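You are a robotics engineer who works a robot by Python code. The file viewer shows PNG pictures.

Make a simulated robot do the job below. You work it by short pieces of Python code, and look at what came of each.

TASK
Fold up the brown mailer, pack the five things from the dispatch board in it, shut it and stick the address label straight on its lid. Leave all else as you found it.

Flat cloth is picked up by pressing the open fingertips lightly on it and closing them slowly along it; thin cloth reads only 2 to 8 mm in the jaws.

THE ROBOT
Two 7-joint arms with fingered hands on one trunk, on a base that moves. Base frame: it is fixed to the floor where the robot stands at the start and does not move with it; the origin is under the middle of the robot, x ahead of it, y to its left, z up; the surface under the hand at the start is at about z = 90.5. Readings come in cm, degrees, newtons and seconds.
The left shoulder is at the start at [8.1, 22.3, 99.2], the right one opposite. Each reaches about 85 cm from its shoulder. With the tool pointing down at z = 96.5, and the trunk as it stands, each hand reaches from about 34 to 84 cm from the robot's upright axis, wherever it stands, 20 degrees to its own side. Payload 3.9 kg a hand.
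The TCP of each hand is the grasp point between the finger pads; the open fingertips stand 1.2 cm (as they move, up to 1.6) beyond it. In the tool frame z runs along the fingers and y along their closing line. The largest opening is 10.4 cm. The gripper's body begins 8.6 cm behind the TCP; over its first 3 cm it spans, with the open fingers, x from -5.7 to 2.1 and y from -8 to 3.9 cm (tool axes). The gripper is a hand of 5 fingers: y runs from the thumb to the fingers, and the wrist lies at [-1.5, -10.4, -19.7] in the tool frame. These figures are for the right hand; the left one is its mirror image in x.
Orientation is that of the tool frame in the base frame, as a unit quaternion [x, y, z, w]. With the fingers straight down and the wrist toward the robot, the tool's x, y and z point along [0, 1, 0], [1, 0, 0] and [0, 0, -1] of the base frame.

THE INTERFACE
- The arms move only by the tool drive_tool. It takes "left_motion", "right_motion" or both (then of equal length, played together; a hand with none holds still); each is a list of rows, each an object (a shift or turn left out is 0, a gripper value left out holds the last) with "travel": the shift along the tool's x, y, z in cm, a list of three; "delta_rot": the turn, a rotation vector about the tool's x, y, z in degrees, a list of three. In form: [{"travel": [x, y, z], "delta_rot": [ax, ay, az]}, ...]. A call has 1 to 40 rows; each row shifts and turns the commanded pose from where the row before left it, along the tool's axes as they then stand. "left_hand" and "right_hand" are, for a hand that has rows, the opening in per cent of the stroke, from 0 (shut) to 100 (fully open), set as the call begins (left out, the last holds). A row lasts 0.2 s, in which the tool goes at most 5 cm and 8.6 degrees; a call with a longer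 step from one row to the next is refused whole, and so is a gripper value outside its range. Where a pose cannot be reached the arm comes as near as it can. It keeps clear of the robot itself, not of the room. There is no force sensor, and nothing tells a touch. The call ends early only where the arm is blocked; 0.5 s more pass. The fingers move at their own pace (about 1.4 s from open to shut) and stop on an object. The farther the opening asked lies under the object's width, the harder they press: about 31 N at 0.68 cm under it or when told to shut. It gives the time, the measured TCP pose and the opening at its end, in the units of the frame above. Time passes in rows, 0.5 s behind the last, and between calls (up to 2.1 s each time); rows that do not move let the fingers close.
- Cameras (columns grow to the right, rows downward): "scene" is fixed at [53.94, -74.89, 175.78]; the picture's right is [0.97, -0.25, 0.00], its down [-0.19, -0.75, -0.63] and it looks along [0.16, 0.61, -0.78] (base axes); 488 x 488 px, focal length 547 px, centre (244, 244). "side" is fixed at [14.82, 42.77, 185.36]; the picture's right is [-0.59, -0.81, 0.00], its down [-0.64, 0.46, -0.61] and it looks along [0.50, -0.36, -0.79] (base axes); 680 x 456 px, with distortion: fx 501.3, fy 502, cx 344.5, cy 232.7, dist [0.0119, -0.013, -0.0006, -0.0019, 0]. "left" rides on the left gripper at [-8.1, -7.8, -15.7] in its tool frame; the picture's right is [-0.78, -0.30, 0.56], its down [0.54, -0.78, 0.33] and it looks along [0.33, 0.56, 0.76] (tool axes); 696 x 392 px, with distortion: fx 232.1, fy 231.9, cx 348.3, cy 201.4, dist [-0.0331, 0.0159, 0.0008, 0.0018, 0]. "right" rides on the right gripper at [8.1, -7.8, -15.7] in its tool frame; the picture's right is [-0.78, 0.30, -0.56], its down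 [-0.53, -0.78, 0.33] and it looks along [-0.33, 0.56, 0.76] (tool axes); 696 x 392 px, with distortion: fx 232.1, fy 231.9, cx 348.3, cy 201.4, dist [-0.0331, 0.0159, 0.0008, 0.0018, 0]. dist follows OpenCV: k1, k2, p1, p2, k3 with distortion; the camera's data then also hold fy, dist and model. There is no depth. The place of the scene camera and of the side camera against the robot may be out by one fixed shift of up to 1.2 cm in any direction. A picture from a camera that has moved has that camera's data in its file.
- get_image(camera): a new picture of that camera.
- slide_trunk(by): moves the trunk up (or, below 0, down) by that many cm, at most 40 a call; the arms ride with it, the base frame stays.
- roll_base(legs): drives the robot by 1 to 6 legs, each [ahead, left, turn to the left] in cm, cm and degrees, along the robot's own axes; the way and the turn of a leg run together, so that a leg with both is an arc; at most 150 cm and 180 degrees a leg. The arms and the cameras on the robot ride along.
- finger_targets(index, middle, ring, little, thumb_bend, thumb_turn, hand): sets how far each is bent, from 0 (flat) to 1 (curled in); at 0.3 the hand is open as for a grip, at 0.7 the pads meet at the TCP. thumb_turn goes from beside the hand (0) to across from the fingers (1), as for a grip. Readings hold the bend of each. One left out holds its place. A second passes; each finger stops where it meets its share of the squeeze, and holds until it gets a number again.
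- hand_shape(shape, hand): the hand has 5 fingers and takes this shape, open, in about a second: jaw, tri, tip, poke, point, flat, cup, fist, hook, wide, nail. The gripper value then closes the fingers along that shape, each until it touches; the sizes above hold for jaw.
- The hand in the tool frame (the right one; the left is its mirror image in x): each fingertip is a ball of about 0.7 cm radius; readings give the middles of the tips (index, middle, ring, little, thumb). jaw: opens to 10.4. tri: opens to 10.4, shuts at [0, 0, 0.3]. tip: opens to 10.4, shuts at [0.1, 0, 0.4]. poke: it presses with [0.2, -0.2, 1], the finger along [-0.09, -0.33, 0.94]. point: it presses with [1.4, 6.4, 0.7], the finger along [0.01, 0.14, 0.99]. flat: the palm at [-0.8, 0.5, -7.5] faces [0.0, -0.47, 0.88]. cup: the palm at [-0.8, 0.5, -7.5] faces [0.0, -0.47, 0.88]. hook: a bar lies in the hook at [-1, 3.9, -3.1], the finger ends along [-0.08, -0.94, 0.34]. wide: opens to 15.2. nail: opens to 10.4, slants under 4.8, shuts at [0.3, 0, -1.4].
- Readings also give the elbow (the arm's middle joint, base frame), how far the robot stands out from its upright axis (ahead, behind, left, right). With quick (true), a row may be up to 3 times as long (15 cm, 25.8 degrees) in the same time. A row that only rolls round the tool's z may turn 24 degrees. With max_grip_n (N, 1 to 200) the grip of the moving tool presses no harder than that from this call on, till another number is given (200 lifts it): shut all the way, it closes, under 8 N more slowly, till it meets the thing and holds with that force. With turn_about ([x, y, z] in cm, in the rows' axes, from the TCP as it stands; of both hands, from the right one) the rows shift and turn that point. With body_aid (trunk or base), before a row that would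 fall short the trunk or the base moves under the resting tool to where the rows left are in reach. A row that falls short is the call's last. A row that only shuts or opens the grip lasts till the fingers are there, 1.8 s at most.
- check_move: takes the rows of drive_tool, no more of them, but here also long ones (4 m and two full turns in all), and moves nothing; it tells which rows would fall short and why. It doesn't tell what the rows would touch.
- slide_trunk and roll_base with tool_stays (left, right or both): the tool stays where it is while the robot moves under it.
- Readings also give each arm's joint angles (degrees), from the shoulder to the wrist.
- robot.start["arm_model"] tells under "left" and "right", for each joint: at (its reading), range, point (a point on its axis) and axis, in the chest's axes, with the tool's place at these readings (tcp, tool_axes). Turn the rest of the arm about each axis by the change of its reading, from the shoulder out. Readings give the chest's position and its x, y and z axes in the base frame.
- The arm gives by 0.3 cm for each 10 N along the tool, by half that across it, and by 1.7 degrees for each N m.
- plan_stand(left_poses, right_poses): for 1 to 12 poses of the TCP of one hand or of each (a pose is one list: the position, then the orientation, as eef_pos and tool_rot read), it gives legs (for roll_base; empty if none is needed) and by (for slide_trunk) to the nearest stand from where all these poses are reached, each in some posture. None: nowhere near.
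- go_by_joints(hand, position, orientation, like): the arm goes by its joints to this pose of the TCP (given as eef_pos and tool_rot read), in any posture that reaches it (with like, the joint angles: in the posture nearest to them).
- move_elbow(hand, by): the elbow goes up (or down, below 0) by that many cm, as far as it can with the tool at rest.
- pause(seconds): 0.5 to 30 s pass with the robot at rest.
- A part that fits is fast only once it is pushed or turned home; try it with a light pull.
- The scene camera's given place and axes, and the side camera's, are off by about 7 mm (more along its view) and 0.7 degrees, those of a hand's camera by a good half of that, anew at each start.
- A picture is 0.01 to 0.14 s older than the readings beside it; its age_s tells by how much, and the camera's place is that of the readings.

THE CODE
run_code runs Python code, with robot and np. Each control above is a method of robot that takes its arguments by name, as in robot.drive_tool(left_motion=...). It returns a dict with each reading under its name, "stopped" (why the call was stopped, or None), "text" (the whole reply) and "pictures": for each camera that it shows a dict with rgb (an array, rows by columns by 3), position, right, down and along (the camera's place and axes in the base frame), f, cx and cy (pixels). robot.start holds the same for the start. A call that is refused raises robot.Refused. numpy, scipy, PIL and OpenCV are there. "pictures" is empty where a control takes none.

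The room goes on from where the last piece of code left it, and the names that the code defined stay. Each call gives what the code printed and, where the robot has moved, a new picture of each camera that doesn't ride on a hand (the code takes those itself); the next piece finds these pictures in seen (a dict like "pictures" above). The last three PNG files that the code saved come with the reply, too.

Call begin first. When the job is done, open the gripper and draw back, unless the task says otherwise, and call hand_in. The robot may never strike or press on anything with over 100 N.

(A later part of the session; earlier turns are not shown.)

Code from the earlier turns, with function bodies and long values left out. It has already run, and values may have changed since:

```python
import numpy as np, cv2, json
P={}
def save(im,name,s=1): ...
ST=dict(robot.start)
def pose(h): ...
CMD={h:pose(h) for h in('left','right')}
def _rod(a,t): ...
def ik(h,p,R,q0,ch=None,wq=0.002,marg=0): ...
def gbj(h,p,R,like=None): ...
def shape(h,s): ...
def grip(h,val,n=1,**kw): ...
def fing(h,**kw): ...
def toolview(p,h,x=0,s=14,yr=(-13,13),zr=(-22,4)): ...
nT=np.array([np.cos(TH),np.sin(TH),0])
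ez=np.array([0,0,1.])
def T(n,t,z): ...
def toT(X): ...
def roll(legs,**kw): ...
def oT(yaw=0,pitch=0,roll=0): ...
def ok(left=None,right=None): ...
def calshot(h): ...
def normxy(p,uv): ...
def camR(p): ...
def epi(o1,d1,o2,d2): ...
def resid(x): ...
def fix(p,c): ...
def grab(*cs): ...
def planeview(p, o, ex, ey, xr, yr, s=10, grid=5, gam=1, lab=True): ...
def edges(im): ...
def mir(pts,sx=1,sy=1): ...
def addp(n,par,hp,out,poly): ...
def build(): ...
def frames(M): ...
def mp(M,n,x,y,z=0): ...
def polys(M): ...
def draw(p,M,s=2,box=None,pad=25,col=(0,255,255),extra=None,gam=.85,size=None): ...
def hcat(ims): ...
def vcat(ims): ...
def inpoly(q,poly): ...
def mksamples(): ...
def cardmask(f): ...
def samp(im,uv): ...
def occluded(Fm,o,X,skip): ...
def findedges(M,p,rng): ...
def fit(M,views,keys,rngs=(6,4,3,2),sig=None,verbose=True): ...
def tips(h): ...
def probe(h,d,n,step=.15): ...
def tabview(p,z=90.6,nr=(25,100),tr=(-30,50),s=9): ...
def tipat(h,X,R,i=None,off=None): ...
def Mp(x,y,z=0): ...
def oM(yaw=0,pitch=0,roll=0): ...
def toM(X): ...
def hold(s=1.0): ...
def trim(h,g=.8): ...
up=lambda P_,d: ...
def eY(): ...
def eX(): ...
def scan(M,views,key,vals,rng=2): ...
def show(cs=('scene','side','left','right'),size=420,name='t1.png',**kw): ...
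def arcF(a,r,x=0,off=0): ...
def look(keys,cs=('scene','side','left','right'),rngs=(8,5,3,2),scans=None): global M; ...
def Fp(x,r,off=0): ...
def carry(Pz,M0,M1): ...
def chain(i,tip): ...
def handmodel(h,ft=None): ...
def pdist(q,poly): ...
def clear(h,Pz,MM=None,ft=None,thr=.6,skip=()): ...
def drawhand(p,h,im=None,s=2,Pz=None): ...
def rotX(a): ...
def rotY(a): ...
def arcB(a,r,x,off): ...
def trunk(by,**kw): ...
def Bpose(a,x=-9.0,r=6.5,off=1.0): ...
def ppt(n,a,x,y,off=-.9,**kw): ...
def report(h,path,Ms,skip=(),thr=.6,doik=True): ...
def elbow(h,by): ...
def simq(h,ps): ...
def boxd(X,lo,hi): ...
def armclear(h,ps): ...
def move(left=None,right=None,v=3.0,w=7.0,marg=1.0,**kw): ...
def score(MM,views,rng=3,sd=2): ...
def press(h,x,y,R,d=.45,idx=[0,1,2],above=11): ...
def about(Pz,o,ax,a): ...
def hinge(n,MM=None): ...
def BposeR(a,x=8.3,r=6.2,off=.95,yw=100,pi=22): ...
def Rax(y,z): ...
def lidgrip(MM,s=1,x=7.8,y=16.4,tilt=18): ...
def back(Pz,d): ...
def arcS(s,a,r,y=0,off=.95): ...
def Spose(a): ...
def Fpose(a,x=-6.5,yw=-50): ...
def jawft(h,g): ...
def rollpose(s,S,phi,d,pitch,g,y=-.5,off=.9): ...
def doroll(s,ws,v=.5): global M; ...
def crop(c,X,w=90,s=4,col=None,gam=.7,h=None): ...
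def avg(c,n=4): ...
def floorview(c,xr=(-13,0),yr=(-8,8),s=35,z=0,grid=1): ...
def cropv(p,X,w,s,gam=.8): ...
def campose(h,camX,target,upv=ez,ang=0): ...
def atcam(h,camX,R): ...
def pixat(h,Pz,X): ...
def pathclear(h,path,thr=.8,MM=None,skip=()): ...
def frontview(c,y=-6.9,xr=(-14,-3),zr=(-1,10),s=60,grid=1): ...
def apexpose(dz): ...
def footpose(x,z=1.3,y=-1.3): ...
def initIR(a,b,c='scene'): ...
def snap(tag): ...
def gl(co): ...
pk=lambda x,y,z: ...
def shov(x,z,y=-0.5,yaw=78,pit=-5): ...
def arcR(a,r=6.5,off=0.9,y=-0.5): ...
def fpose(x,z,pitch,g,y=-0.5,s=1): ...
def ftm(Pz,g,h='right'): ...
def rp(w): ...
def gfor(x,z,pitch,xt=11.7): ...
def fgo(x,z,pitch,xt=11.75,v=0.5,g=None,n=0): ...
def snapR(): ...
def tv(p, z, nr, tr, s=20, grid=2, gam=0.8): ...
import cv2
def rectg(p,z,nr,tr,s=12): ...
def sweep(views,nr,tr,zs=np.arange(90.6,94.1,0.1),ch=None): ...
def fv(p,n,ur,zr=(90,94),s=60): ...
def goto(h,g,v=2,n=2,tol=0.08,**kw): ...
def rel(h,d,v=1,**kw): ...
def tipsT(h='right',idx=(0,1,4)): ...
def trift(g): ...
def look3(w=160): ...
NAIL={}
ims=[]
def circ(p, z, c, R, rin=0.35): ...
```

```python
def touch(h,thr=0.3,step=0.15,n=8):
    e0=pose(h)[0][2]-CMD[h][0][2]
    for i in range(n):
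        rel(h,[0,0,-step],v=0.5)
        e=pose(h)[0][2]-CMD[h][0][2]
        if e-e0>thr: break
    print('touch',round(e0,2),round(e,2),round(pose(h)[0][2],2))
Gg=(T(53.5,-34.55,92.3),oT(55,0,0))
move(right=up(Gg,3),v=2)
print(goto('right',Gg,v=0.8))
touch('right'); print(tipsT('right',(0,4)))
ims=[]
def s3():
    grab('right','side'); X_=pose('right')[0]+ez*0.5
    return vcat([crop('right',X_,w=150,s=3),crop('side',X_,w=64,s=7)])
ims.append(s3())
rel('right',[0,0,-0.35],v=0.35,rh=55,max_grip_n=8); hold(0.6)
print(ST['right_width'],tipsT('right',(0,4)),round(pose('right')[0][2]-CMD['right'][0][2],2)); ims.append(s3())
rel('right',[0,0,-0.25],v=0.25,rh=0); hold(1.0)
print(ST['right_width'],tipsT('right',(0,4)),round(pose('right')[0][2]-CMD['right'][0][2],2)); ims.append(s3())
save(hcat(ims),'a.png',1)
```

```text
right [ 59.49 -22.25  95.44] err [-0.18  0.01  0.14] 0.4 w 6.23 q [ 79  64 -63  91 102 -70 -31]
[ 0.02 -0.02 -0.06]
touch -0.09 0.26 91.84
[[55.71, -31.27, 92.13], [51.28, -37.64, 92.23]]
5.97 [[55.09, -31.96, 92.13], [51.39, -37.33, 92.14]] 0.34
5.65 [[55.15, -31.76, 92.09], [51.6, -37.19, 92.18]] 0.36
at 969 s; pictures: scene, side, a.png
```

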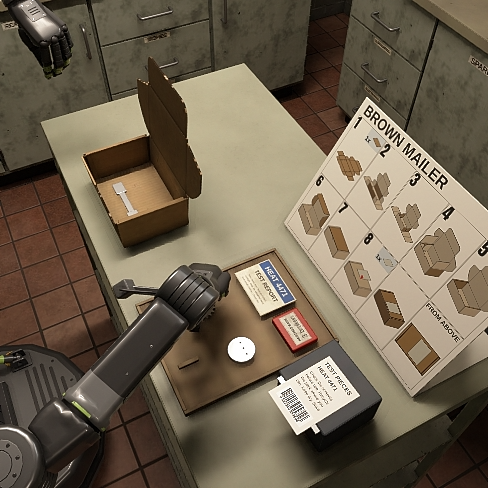

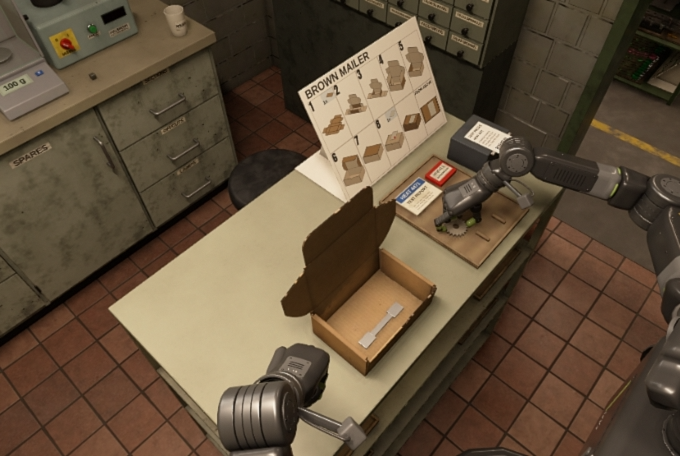

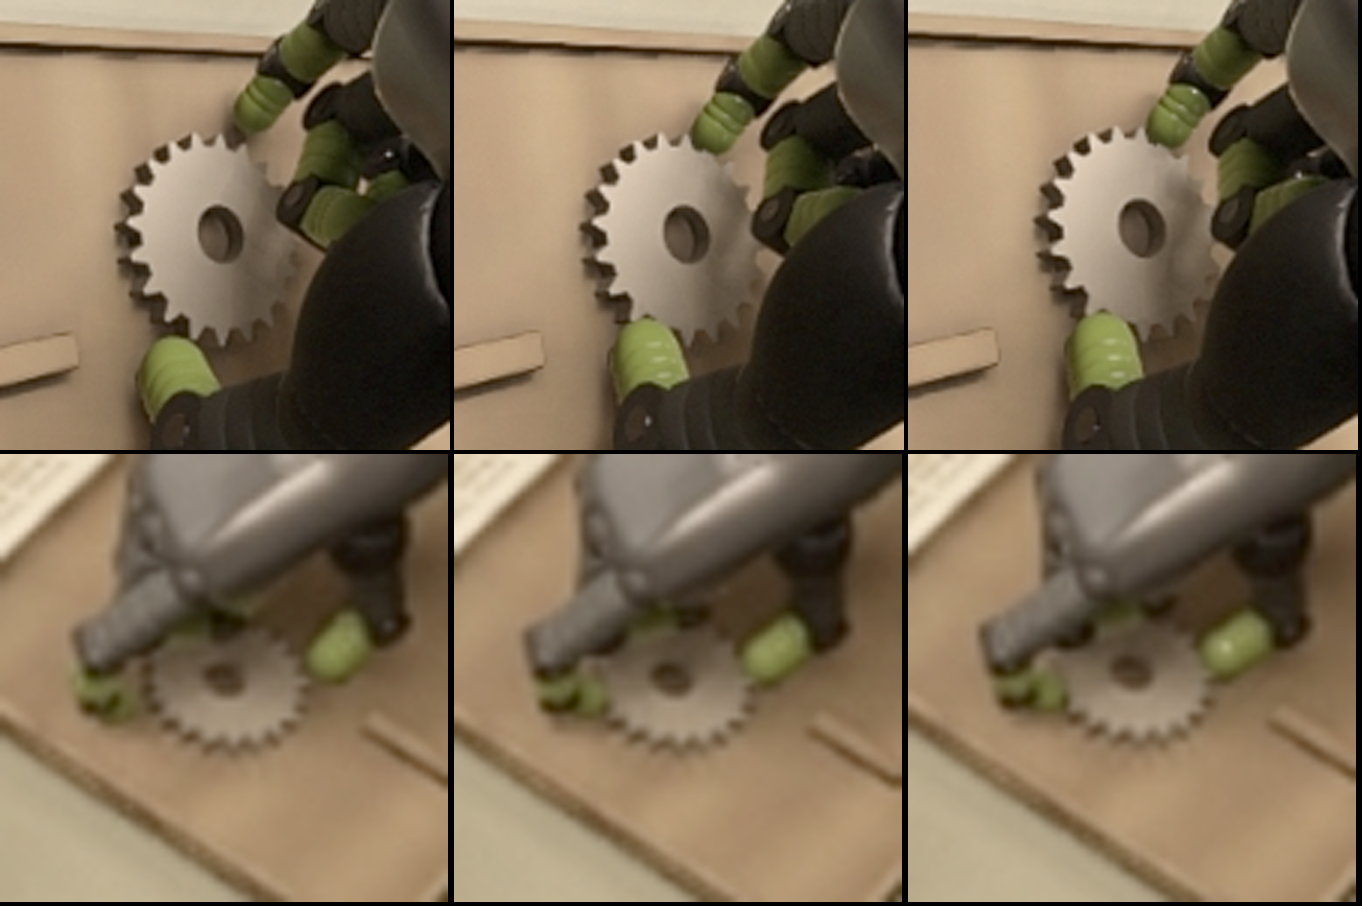

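```python
grip('right',0,3,max_grip_n=12)
print(ST['right_width'],tipsT('right',(0,4)),round(pose('right')[0][2]-CMD['right'][0][2],2))
for i in range(5):
    rel('right',[0,0,0.4],v=0.4)
    print(ST['right_width'],tipsT('right',(0,4)))
    if ST['right_width']<4.5: break
look3()
```

```text
5.52 [[55.13, -31.87, 92.25], [51.49, -37.16, 92.28]] 0.42
5.41 [[54.98, -31.92, 92.27], [51.6, -36.93, 92.44]]
5.27 [[54.92, -32.2, 92.77], [51.52, -37.14, 92.99]]
4.25 [[54.81, -31.97, 93.72], [51.51, -36.66, 93.76]]
at 972 s; pictures: scene, side, a.png
```

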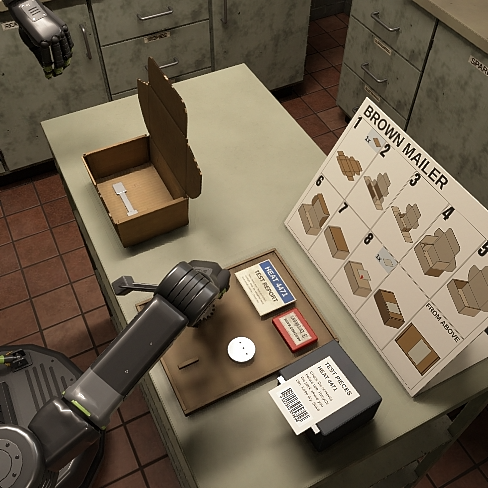

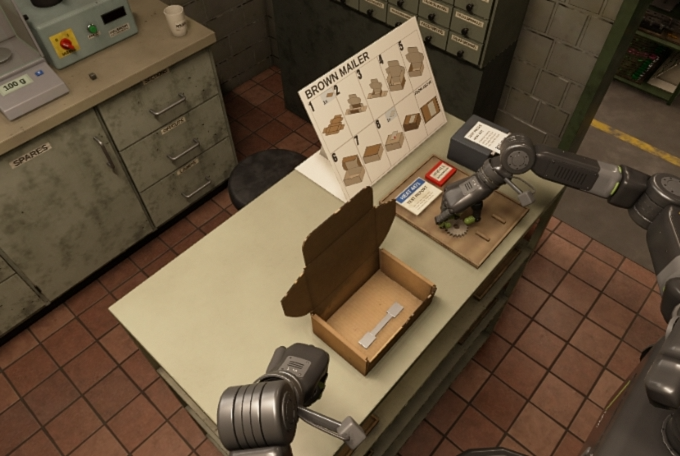

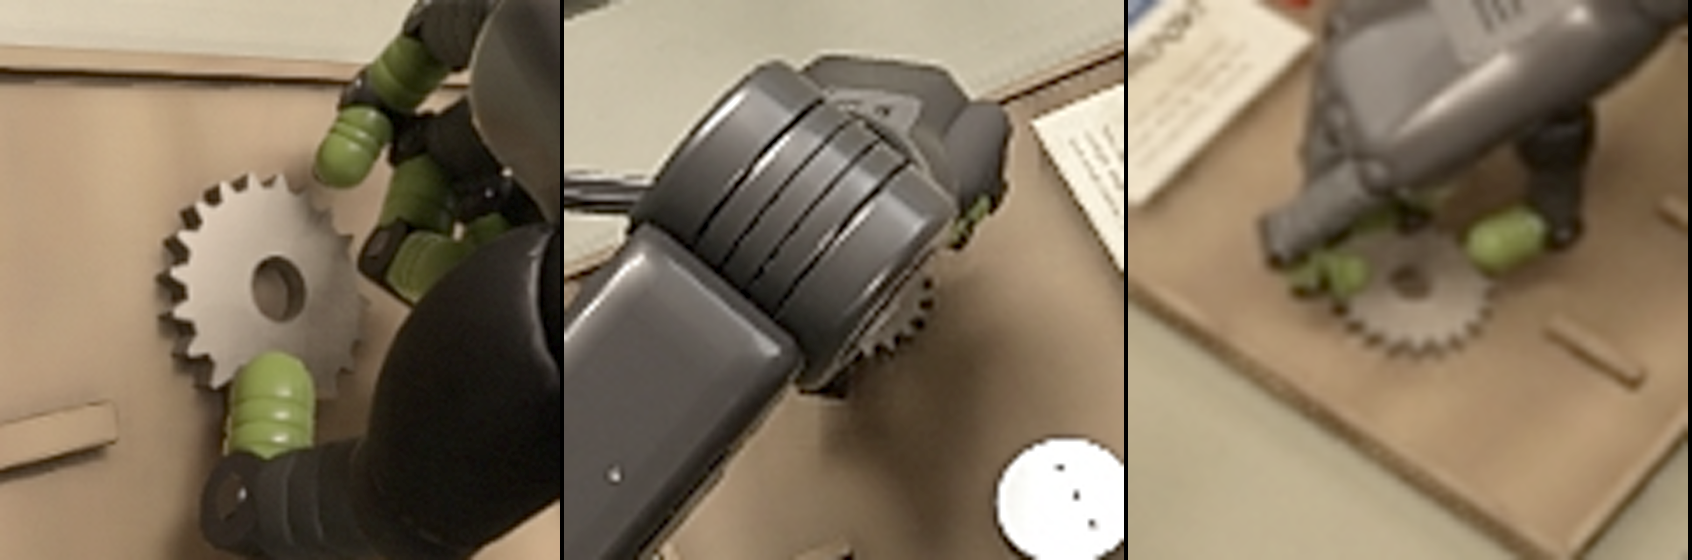

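```python
rel('right',[0,0,4],v=1.5,rh=66,max_grip_n=31)
shape('right','tri'); hold(0.5); grip('right',66,2); hold(0.5)
grab('right','scene','side')
cs_=[circ(P[c_],92.1,(53.5,-34.5),0.75) for c_ in ('right','scene','side')]; print(cs_)
gc=np.array(cs_[0])
Gg=(T(gc[0],gc[1],92.9),oT(55,0,0))
print(goto('right',Gg,v=0.8))
touch('right',thr=0.2,step=0.12); print(tipsT())
rel('right',[0,0,0.12],v=0.5)
def gearz():
    grab('right','side')
    Pz=pose('right'); o=[]
    for z in (92.1,):
        o.append(circ(P['right'],z,tuple(gc),0.75))
    return o
ims=[]
grip('right',0,3,max_grip_n=25)
print(ST['right_width'],tipsT(),round(pose('right')[0][2]-CMD['right'][0][2],2),gearz()); ims.append(s3())
rel('right',[0,0,0.9],v=0.9)
print(ST['right_width'],tipsT(),gearz()); ims.append(s3())
hold(0.5)
print(ST['right_width'],tipsT(),gearz()); ims.append(s3())
save(hcat(ims),'a.png',1)
```

```text
[(np.float64(53.26), np.float64(-34.5)), (np.float64(53.5), np.float64(-34.58)), (np.float64(53.66), np.float64(-34.58))]
[-0.05 -0.17 -0.11]
touch 0.04 0.31 92.46
[[54.77, -30.62, 92.03], [56.26, -31.5, 92.08], [50.63, -37.89, 92.11]]
5.26 [[54.38, -31.36, 92.02], [55.81, -32.19, 91.99], [51.15, -37.27, 92.11]] 0.15 [(np.float64(53.18), np.float64(-34.74))]
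3.4 [[53.63, -32.71, 92.85], [55.24, -33.37, 92.97], [52.48, -35.59, 93.3]] [(np.float64(53.3), np.float64(-34.58))]
1.1 [[53.15, -33.11, 92.86], [54.73, -33.94, 92.86], [52.48, -35.82, 92.96]] [(np.float64(53.3), np.float64(-34.66))]
at 986 s; pictures: scene, side, a.png
```

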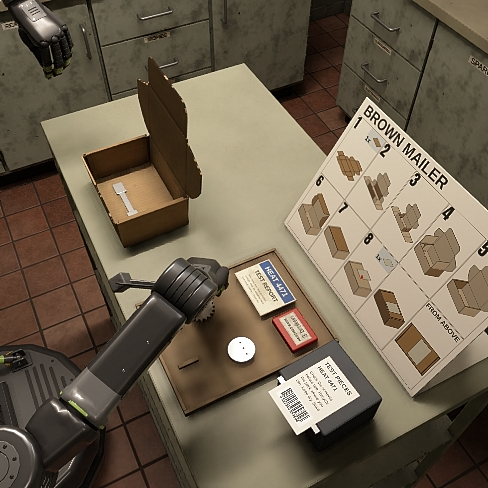

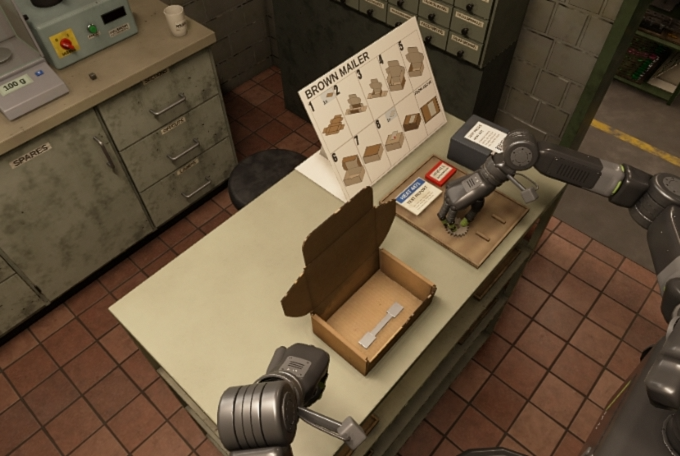

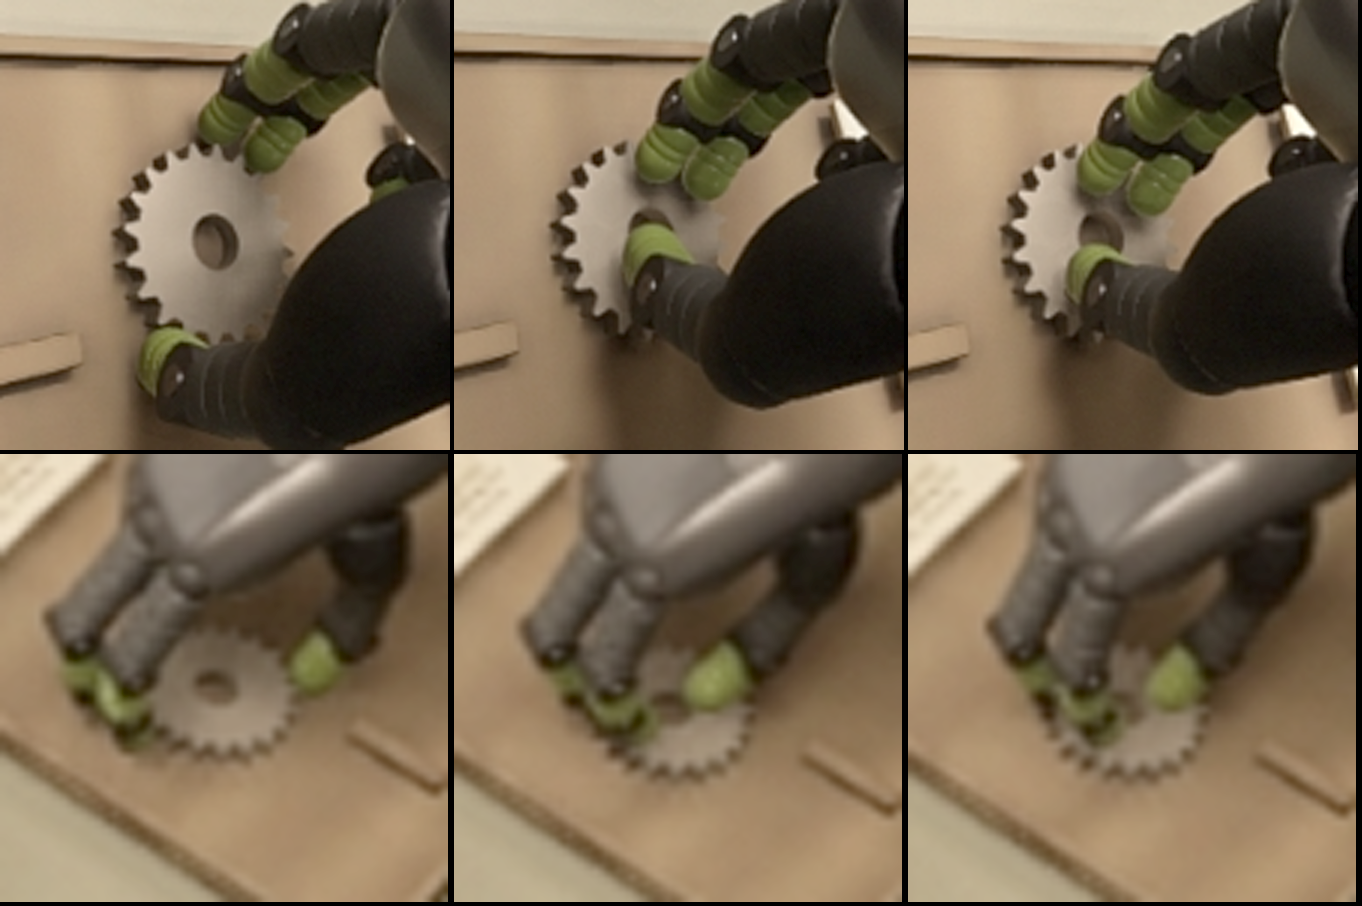

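```python
rel('right',[0,0,1.5],v=1.0); grip('right',62,2); hold(0.6)
grab('right'); gc=np.array(circ(P['right'],92.1,(53.3,-34.6),0.75)); print(gc)
Gg=(T(gc[0],gc[1],92.9),oT(55,0,0))
print(goto('right',Gg,v=0.8))
touch('right',thr=0.15,step=0.1); print(tipsT())
def dd():
    t_=np.array(tips('right')); return round(float(np.linalg.norm((t_[0]+t_[1])/2-t_[4])),2), t_[[0,1,4],2].round(2).tolist(), round(pose('right')[0][2],2), round(pose('right')[0][2]-CMD['right'][0][2],2)
ims=[]
grip('right',0,1,max_grip_n=10)
for i in range(4):
    print(ST['clock'],ST['right_width'],dd(),gearz()); hold(0.5)
ims.append(s3())
for i in range(5):
    rel('right',[0,0,0.12],v=0.5)
    print(ST['clock'],ST['right_width'],dd(),gearz()); ims.append(s3())
    if ST['right_width']<4.2: break
save(hcat(ims),'a.png',0.7)
```

```text
[ 53.18 -34.68]
[-0.05  0.03  0.07]
touch 0.15 0.39 92.51
[[54.44, -31.16, 92.28], [55.83, -32.08, 92.28], [50.56, -38.11, 92.16]]
994.8 5.41 (6.92, [92.14, 92.15, 92.25], np.float64(92.52), np.float64(0.4)) [(np.float64(53.26), np.float64(-34.72))]
995.3 5.0 (6.5, [92.07, 92.12, 92.16], np.float64(92.52), np.float64(0.4)) [(np.float64(53.06), np.float64(-35.04))]
995.8 4.69 (6.28, [92.12, 92.16, 92.17], np.float64(92.53), np.float64(0.41)) [(np.float64(52.86), np.float64(-35.08))]
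996.3 4.65 (6.26, [92.13, 92.1, 92.17], np.float64(92.54), np.float64(0.42)) [(np.float64(52.86), np.float64(-35.08))]
997.2 4.64 (6.26, [92.13, 92.1, 92.17], np.float64(92.54), np.float64(0.3)) [(np.float64(52.9), np.float64(-35.08))]
997.5 4.6 (6.26, [92.14, 92.11, 92.18], np.float64(92.55), np.float64(0.19)) [(np.float64(52.9), np.float64(-35.08))]
998.6 4.57 (6.26, [92.13, 92.1, 92.17], np.float64(92.54), np.float64(0.06)) [(np.float64(53.18), np.float64(-34.96))]
999.3 3.93 (5.23, [92.74, 92.75, 92.6], np.float64(93.01), np.float64(0.41)) [(np.float64(53.18), np.float64(-35.0))]
at 999 s; pictures: scene, side, a.png
```

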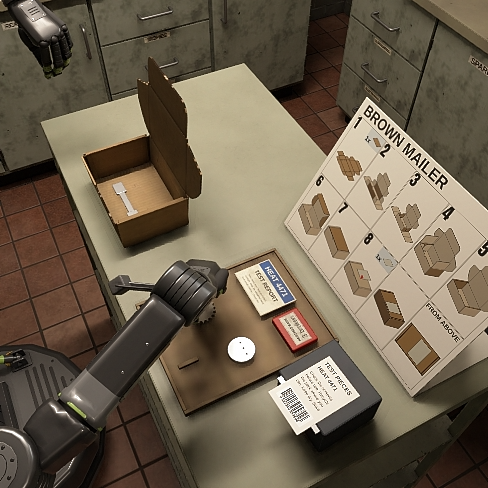

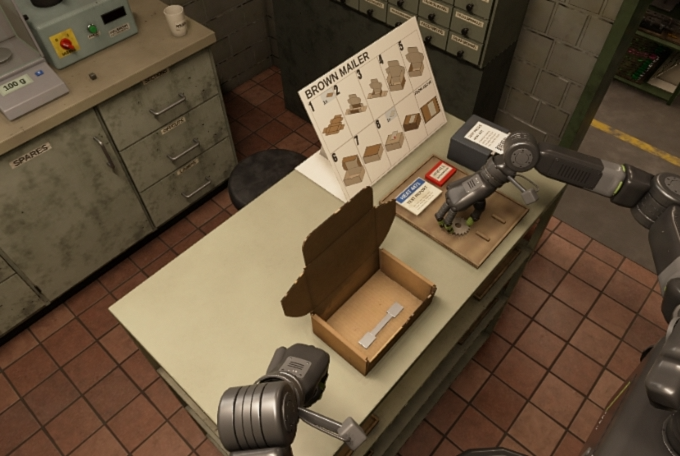

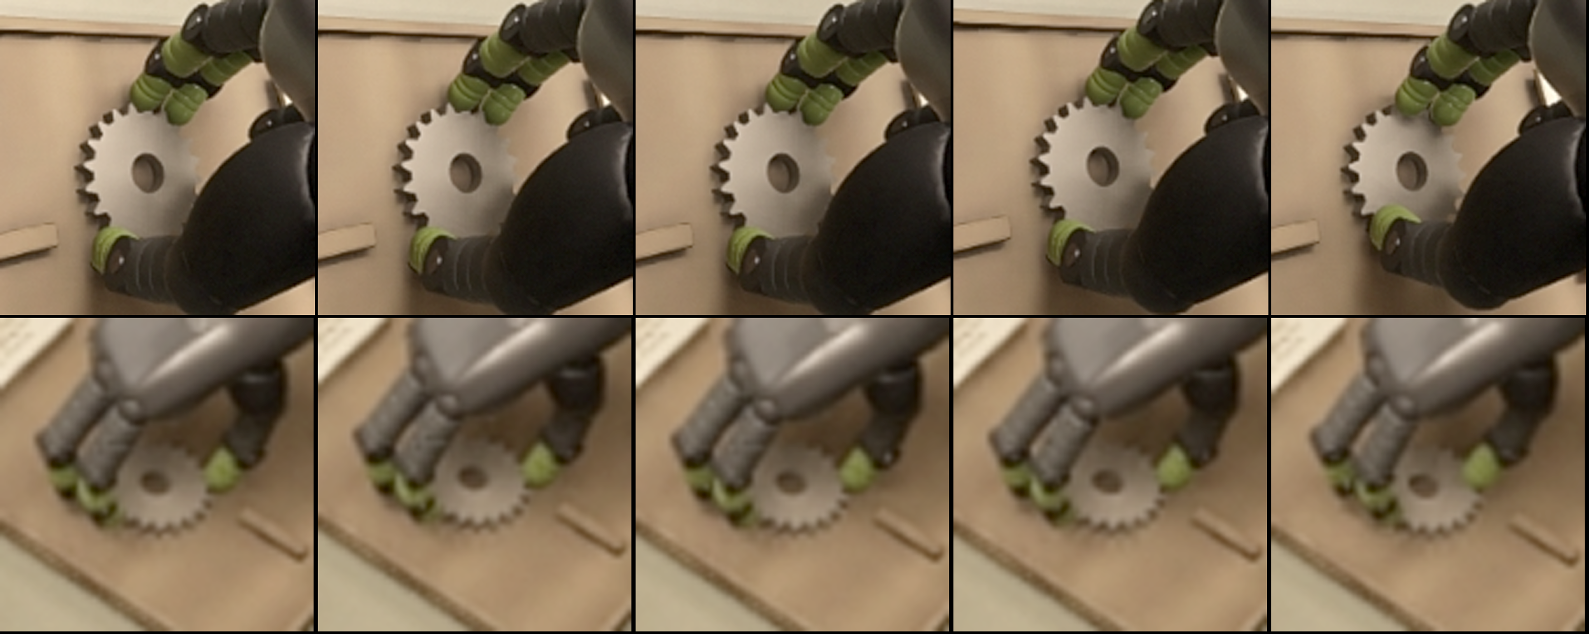

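```python
rel('right',[0,0,5],v=1.5,rh=56,max_grip_n=31)
shape('right','nail'); hold(0.5); grip('right',47,2)
Gd=(T(56.4,-45.65,92.0),oT(0,0,0))
move(right=up(Gd,4.5),v=2.5); hold(0.5)
grab('right','scene')
dc=np.array(circ(P['right'],92.2,(56.4,-45.65),2.37)); print(dc,circ(P['scene'],92.2,(56.4,-45.65),2.37),ST['right_fingertips'])
save(hcat([tv(P[c],92.2,(52,61),(-50.5,-41),40,grid=1) for c in ('right','scene')]+[crop('right',pose('right')[0],w=180,s=2)]),'a.png',1)
```

```text
right [ 64.98 -32.29  96.6 ] err [0.09 0.18 0.1 ] 0.2 w 4.88 q [ 82  70 -67  93  72 -68  24]
[ 56.44 -45.57] (np.float64(56.32), np.float64(-45.61)) [[0.14, 3.18, -1.25], [-0.92, -0.37, -4.7], [-2.49, -0.75, -5.47], [-3.58, -0.79, -6.24], [0.09, -3.24, -1.4]]
at 1006 s; pictures: scene, side, a.png
```

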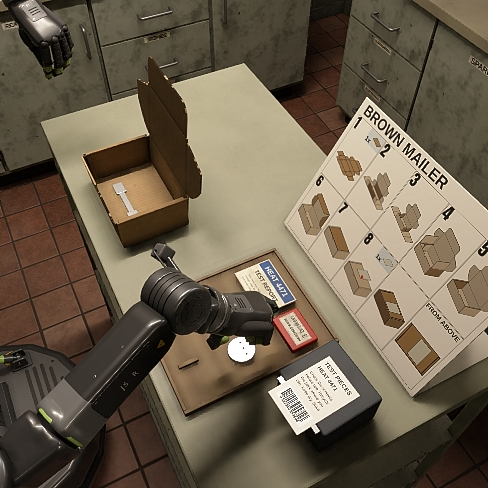

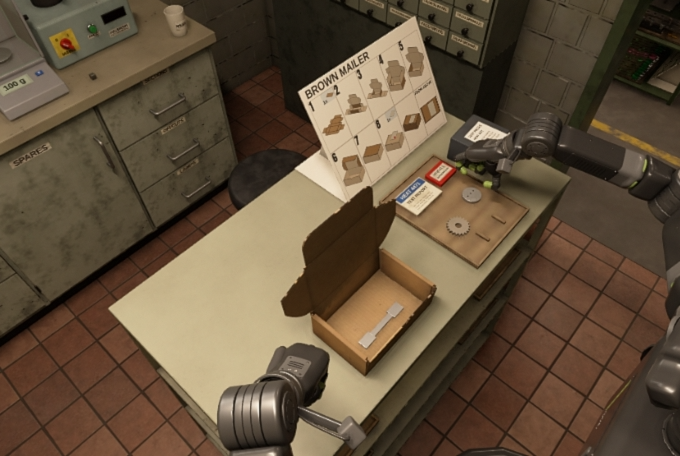

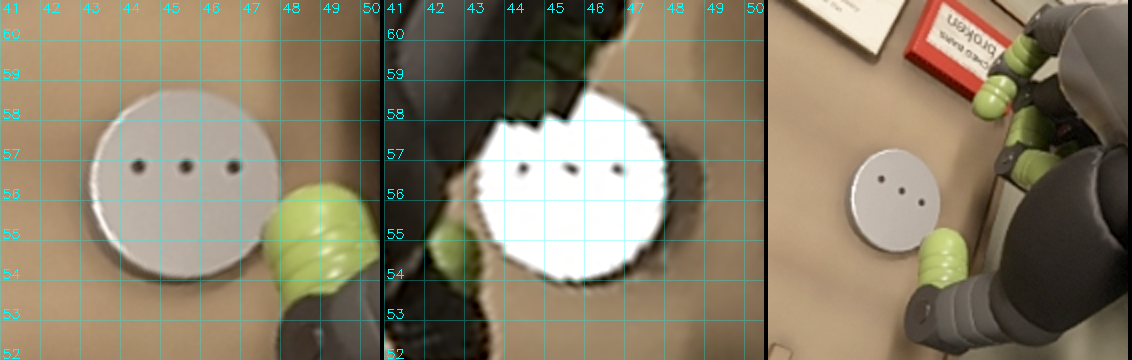

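```python
def dd2():
    t_=np.array(tips('right')); return round(float(np.linalg.norm(t_[0]-t_[4])),2), t_[[0,4],2].round(2).tolist(), round(float(pose('right')[0][2]),2), round(float(pose('right')[0][2]-CMD['right'][0][2]),2)
grip('right',53,2); hold(0.5); grip('right',50,2); hold(0.5)
ft_=np.array(ST['right_fingertips']); print(ft_[[0,4]])
mid=(ft_[0]+ft_[4])/2
Rr=oT(0,0,0)
Gd=(T(dc[0],dc[1],92.75)-Rr.apply(mid),Rr)
print(goto('right',up(Gd,0.6),v=1.0),tipsT('right',(0,4)))
rel('right',[0,0,-0.7],v=0.5); print(dd2())
touch('right',thr=0.3,step=0.15); print(dd2(),tipsT('right',(0,4)))
ims=[s3()]
grip('right',0,2,max_grip_n=5)
for i in range(3):
    print(ST['right_width'],dd2()); hold(0.5)
ims.append(s3())
save(hcat(ims),'a.png',1)
```

```text
[[ 0.    3.21 -1.09]
 [-0.01 -3.32 -1.25]]
[-0.05 -0.23  0.05] [[59.61, -45.78, 93.31], [53.08, -45.78, 93.49]]
(6.53, [92.63, 92.81], 91.55, 0.15)
touch 0.15 0.49 90.84
(6.75, [91.94, 92.01], 90.84, 0.49) [[59.77, -45.66, 91.94], [53.02, -45.73, 92.01]]
4.39 (6.0, [91.95, 92.03], 90.49, 0.14)
4.41 (5.91, [91.9, 91.93], 90.44, 0.09)
4.41 (5.86, [91.97, 91.93], 90.44, 0.09)
at 1020 s; pictures: scene, side, a.png
```

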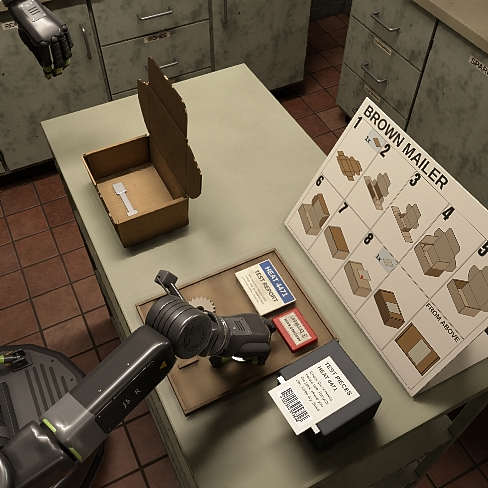

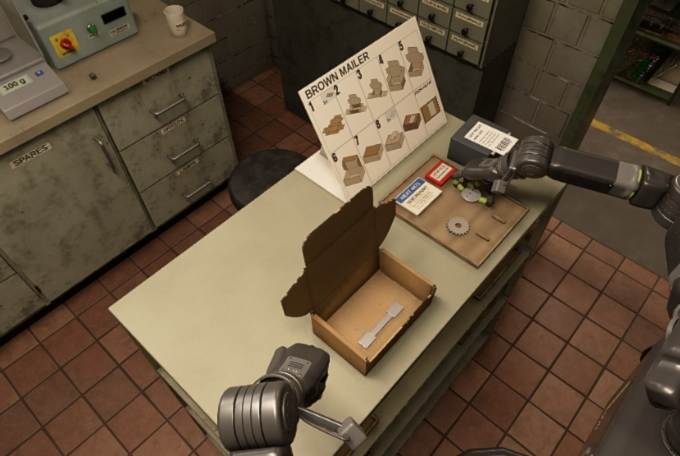

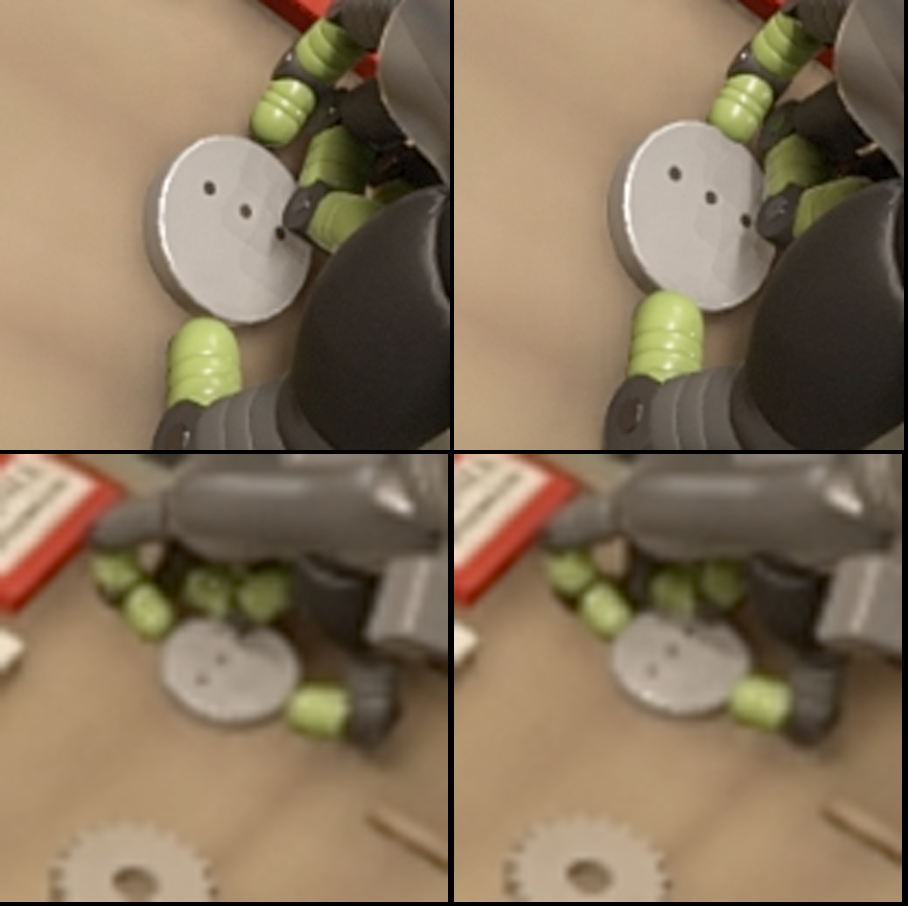

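```python
ims=[]
rel('right',[0,0,1.2],v=0.8)
print(ST['right_width'],dd2()); ims.append(s3())
hold(1.5)
print(ST['right_width'],dd2()); ims.append(s3())
hold(3)
print(ST['right_width'],dd2()); ims.append(s3())
save(hcat(ims),'a.png',1)
```

```text
4.39 (5.83, [92.98, 93.05], 91.55, 0.0)
4.39 (5.83, [93.01, 93.08], 91.58, 0.03)
4.39 (5.96, [93.0, 93.06], 91.57, 0.02)
at 1025 s; pictures: scene, side, a.png
```

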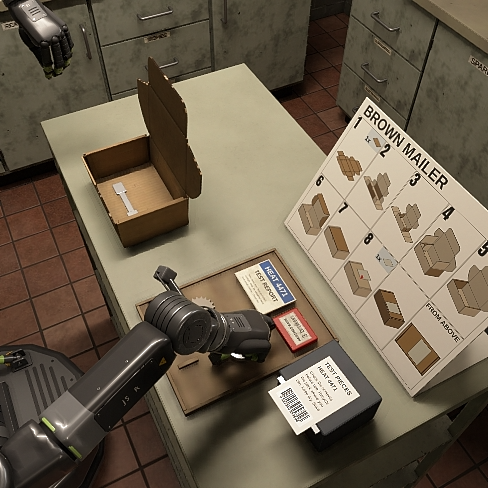

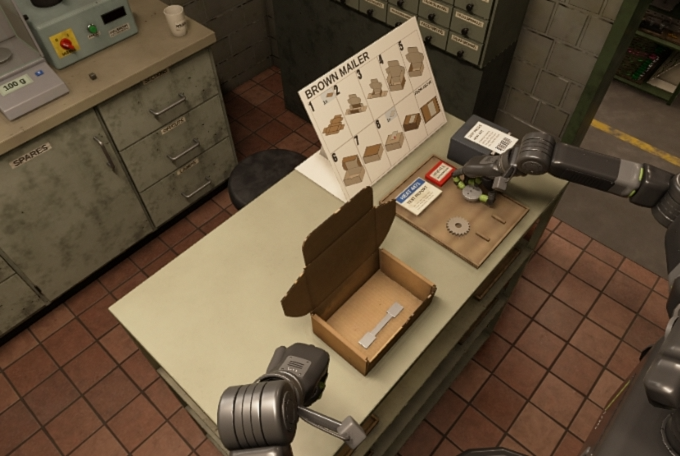

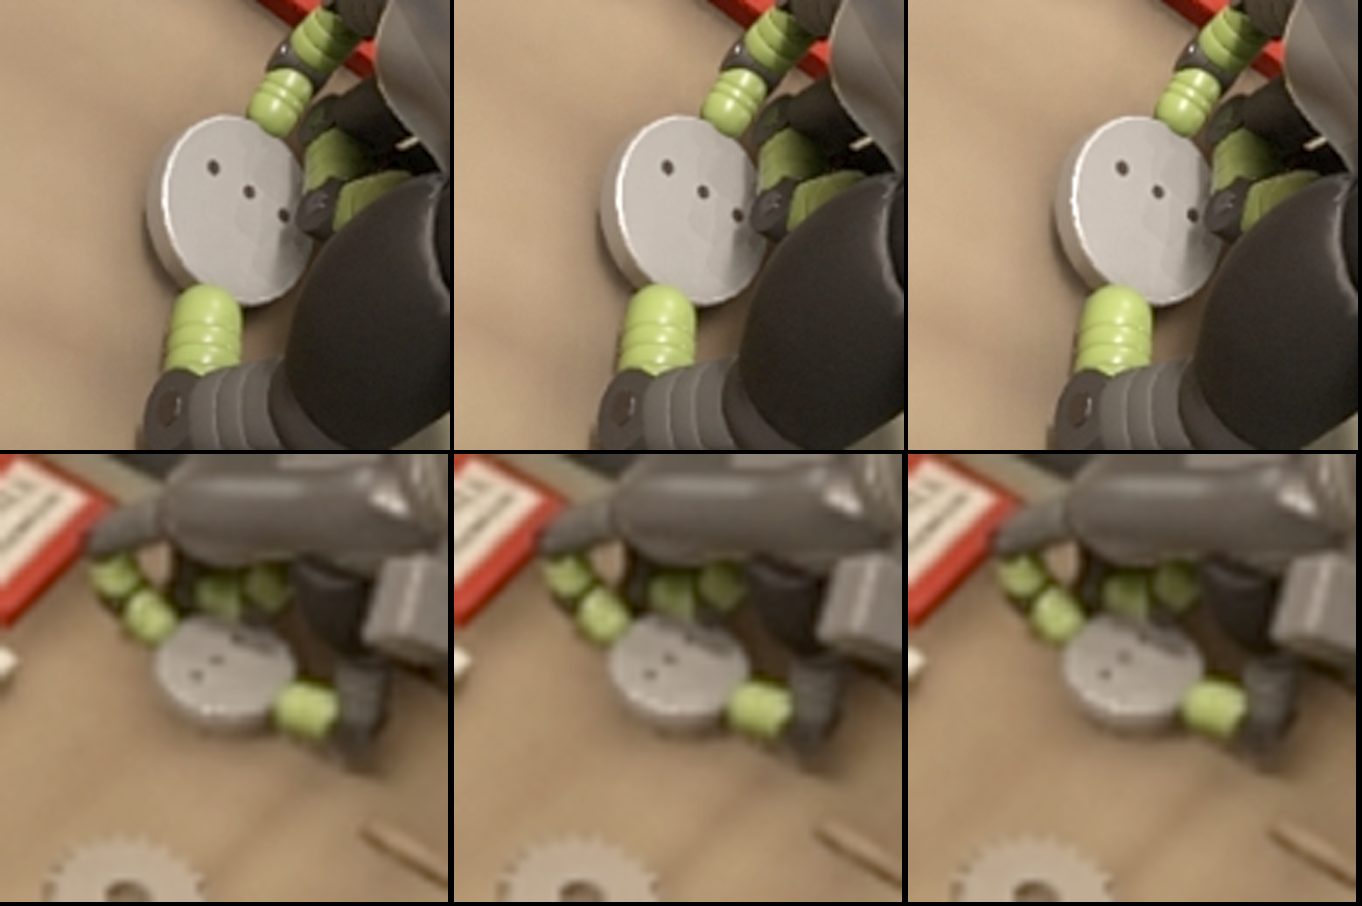

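```python
ims=[]
rel('right',[0,0,2],v=0.8)
print(ST['right_width'],dd2()); ims.append(s3())
hold(2)
print(ST['right_width'],dd2()); ims.append(s3())
save(hcat(ims),'a.png',1)
ftN=np.array(ST['right_fingertips']); ftN[0,1]=3.5; ftN[4,1]=-3.5
for x in (2.8,3.4,4.0):
    for y in (1.2,1.6):
      for yaw in (70,80,90):
        c_=clear('right',(Mp(x,y,-0.8),oM(yaw,0,0)),ft=ftN,thr=1.0)
        print(x,y,yaw,{k:v for k,v in c_.items() if k not in('base','table')})
```

```text
4.39 (5.96, [95.0, 95.06], 93.57, 0.02)
4.39 (5.96, [94.97, 95.03], 93.54, -0.01)
2.8 1.2 70 {'B': ('lit0', 0.8), 'L': ('palm', 0.7), 'IR': ('thumb0', 0.8)}
2.8 1.2 80 {'B': ('lit0', 1.0), 'L': ('palm', 0.8), 'PR': ('thumb0', 0.7), 'IR': ('thumb0', 0.6)}
2.8 1.2 90 {'BR': ('thumb0', 0.8), 'LR': ('wrist', 1.0), 'PR': ('thumb0', 0.6), 'IR': ('thumb0', 0.5)}
2.8 1.6 70 {'B': ('lit0', 0.4), 'L': ('palm', 0.3), 'IR': ('thumb0', 0.8)}
2.8 1.6 80 {'B': ('lit0', 0.6), 'L': ('palm', 0.4), 'PR': ('thumb0', 0.7), 'IR': ('thumb0', 0.6)}
2.8 1.6 90 {'B': ('lit0', 0.9), 'L': ('palm', 0.7), 'BR': ('thumb0', 0.8), 'LR': ('wrist', 0.6), 'PR': ('thumb0', 0.6), 'IR': ('thumb0', 0.5)}
3.4 1.2 70 {'B': ('lit0', 0.8), 'L': ('palm', 0.7), 'FR': ('thumb1', 0.6), 'SR': ('thumb0', 1.0), 'PR': ('thumb0', 0.4), 'IR': ('thumb0', 0.2)}
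3.4 1.2 80 {'B': ('lit0', 1.0), 'L': ('palm', 0.8), 'FR': ('thumb1', 0.6), 'BR': ('thumb1', 0.7), 'SR': ('thumb0', 0.7), 'PR': ('thumb0', 0.2), 'IR': ('thumb0', -0.0)}
3.4 1.2 90 {'BR': ('thumb0', 0.3), 'LR': ('wrist', 1.0), 'SR': ('thumb0', 0.6), 'PR': ('thumb0', 0.1), 'IR': ('thumb0', -0.1)}
3.4 1.6 70 {'B': ('lit0', 0.4), 'L': ('palm', 0.3), 'FR': ('thumb1', 0.7), 'SR': ('thumb0', 1.0), 'PR': ('thumb0', 0.4), 'IR': ('thumb0', 0.2)}
3.4 1.6 80 {'B': ('lit0', 0.6), 'L': ('palm', 0.4), 'FR': ('thumb1', 0.8), 'BR': ('thumb1', 0.5), 'SR': ('thumb0', 0.7), 'PR': ('thumb0', 0.2), 'IR': ('thumb0', -0.0)}
3.4 1.6 90 {'B': ('lit0', 0.9), 'L': ('palm', 0.7), 'BR': ('thumb0', 0.2), 'LR': ('wrist', 0.6), 'SR': ('thumb0', 0.6), 'PR': ('thumb0', 0.1), 'IR': ('thumb0', -0.1)}
4.0 1.2 70 {'B': ('lit0', 0.8), 'L': ('palm', 0.7), 'FR': ('thumb1', 0.0), 'SR': ('thumb0', 0.4), 'PR': ('thumb0', -0.1), 'IR': ('thumb0', -0.4)}
4.0 1.2 80 {'B': ('lit0', 1.0), 'L': ('palm', 0.8), 'FR': ('thumb1', 0.1), 'BR': ('thumb1', 0.2), 'SR': ('thumb0', 0.1), 'PR': ('thumb0', -0.4), 'IR': ('thumb0', -0.6)}
4.0 1.2 90 {'FR': ('thumb1', 0.8), 'BR': ('thumb1', -0.3), 'LR': ('wrist', 0.9), 'SR': ('thumb0', 0.0), 'PR': ('thumb0', -0.5), 'IR': ('thumb0', -0.7)}
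4.0 1.6 70 {'B': ('lit0', 0.4), 'L': ('palm', 0.3), 'FR': ('thumb1', 0.1), 'BR': ('thumb1', 0.7), 'SR': ('thumb0', 0.4), 'PR': ('thumb0', -0.1), 'IR': ('thumb0', -0.4)}
4.0 1.6 80 {'B': ('lit0', 0.6), 'L': ('palm', 0.4), 'FR': ('thumb1', 0.4), 'BR': ('thumb1', -0.1), 'SR': ('thumb0', 0.1), 'PR': ('thumb0', -0.4), 'IR': ('thumb0', -0.6)}
4.0 1.6 90 {'B': ('lit0', 0.9), 'L': ('palm', 0.7), 'BR': ('thumb0', -0.3), 'LR': ('wrist', 0.5), 'SR': ('thumb0', 0.0), 'PR': ('thumb0', -0.5), 'IR': ('thumb0', -0.7)}
at 1028 s; pictures: scene, side, a.png
```

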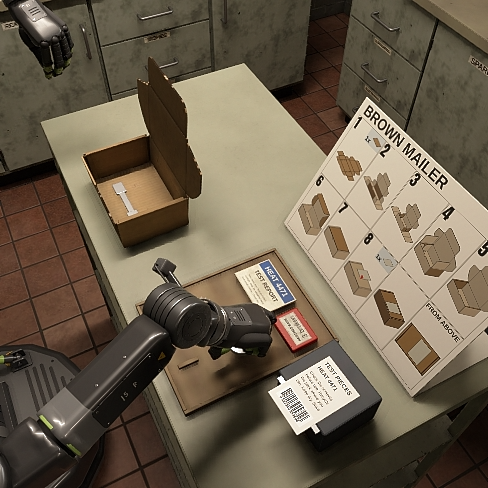

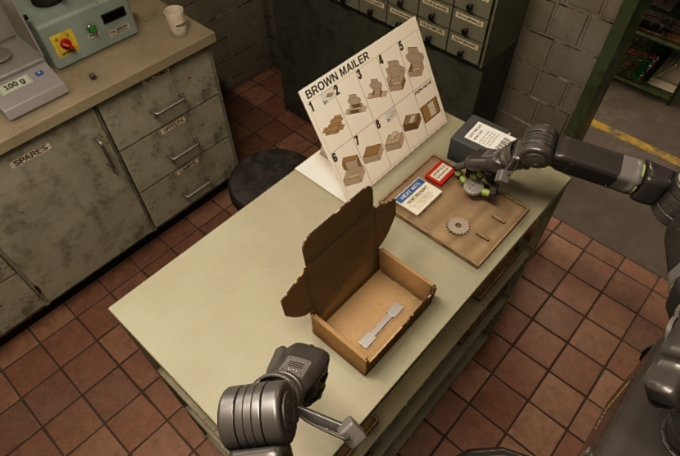

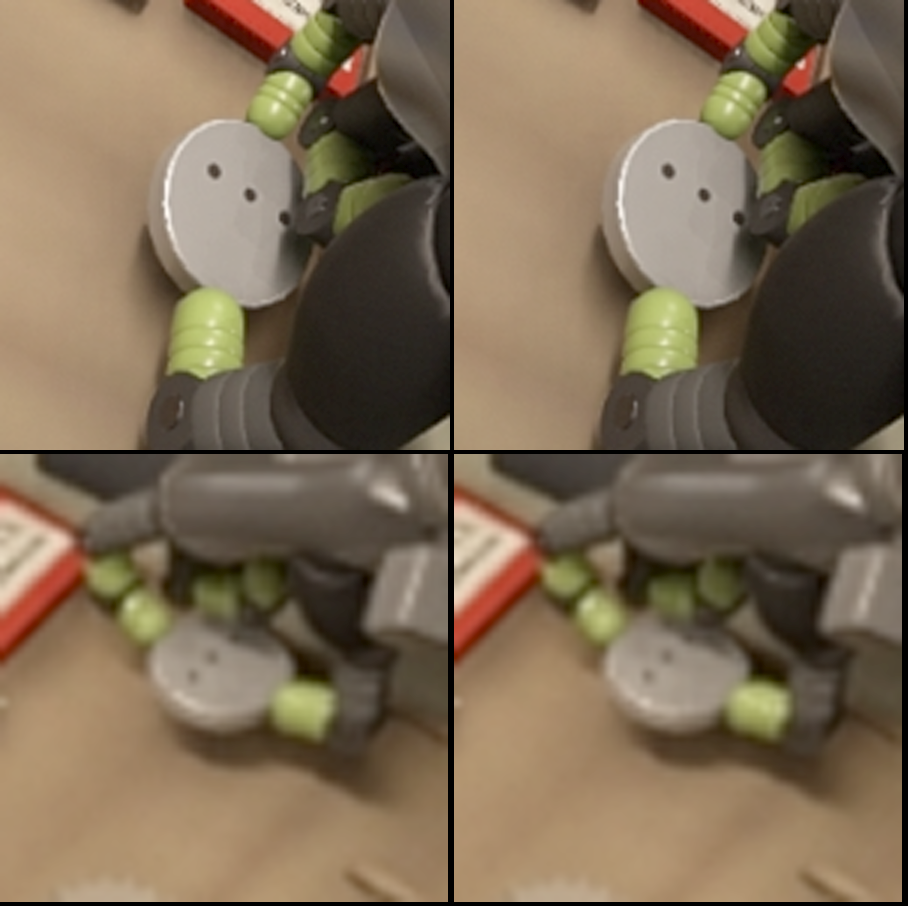

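```python
Pd=(Mp(2.5,1.2,-0.75),oM(82,0,0))
path=[(T(55,-44,100),oT(0,0,0)),(T(51,-30,101.5),oT(40,0,0)),(Mp(8,-1.5,10.7),oM(82,0,0)),(Mp(2.5,-0.5,10.7),oM(82,0,0)),(Mp(2.5,0.9,7),oM(82,0,0)),up(Pd,1.5)]
print(ok(right=path))
print(pathclear('right',path[1:5],thr=1.0))
move(right=path[:4],v=1.8,w=4.5)
print(ST['right_width'],dd2())
print(goto('right',path[4],v=1.2))
print(goto('right',path[5],v=1.0))
print(ST['right_width'],dd2())
def look4():
    grab('right','left','scene','side'); X_=pose('right')[0]
    save(hcat([crop('right',X_,w=200,s=3),crop('left',X_,w=200,s=3),crop('side',X_,w=120,s=5)]),'a.png',1)
look4()
```

```text
True
{}
right [ 52.33   5.74 101.43] err [-0.21  0.1  -0.07] 0.5 w 0.0 q [ 91  27 -67  86  99 -77 -23]
0.0 (1.21, [102.79, 102.97], 101.43, -0.07)
[-0.01 -0.06  0.04]
[ 0.01 -0.05 -0.09]
0.0 (1.21, [92.82, 93.0], 91.46, -0.08)
at 1039 s; pictures: scene, side, a.png
```

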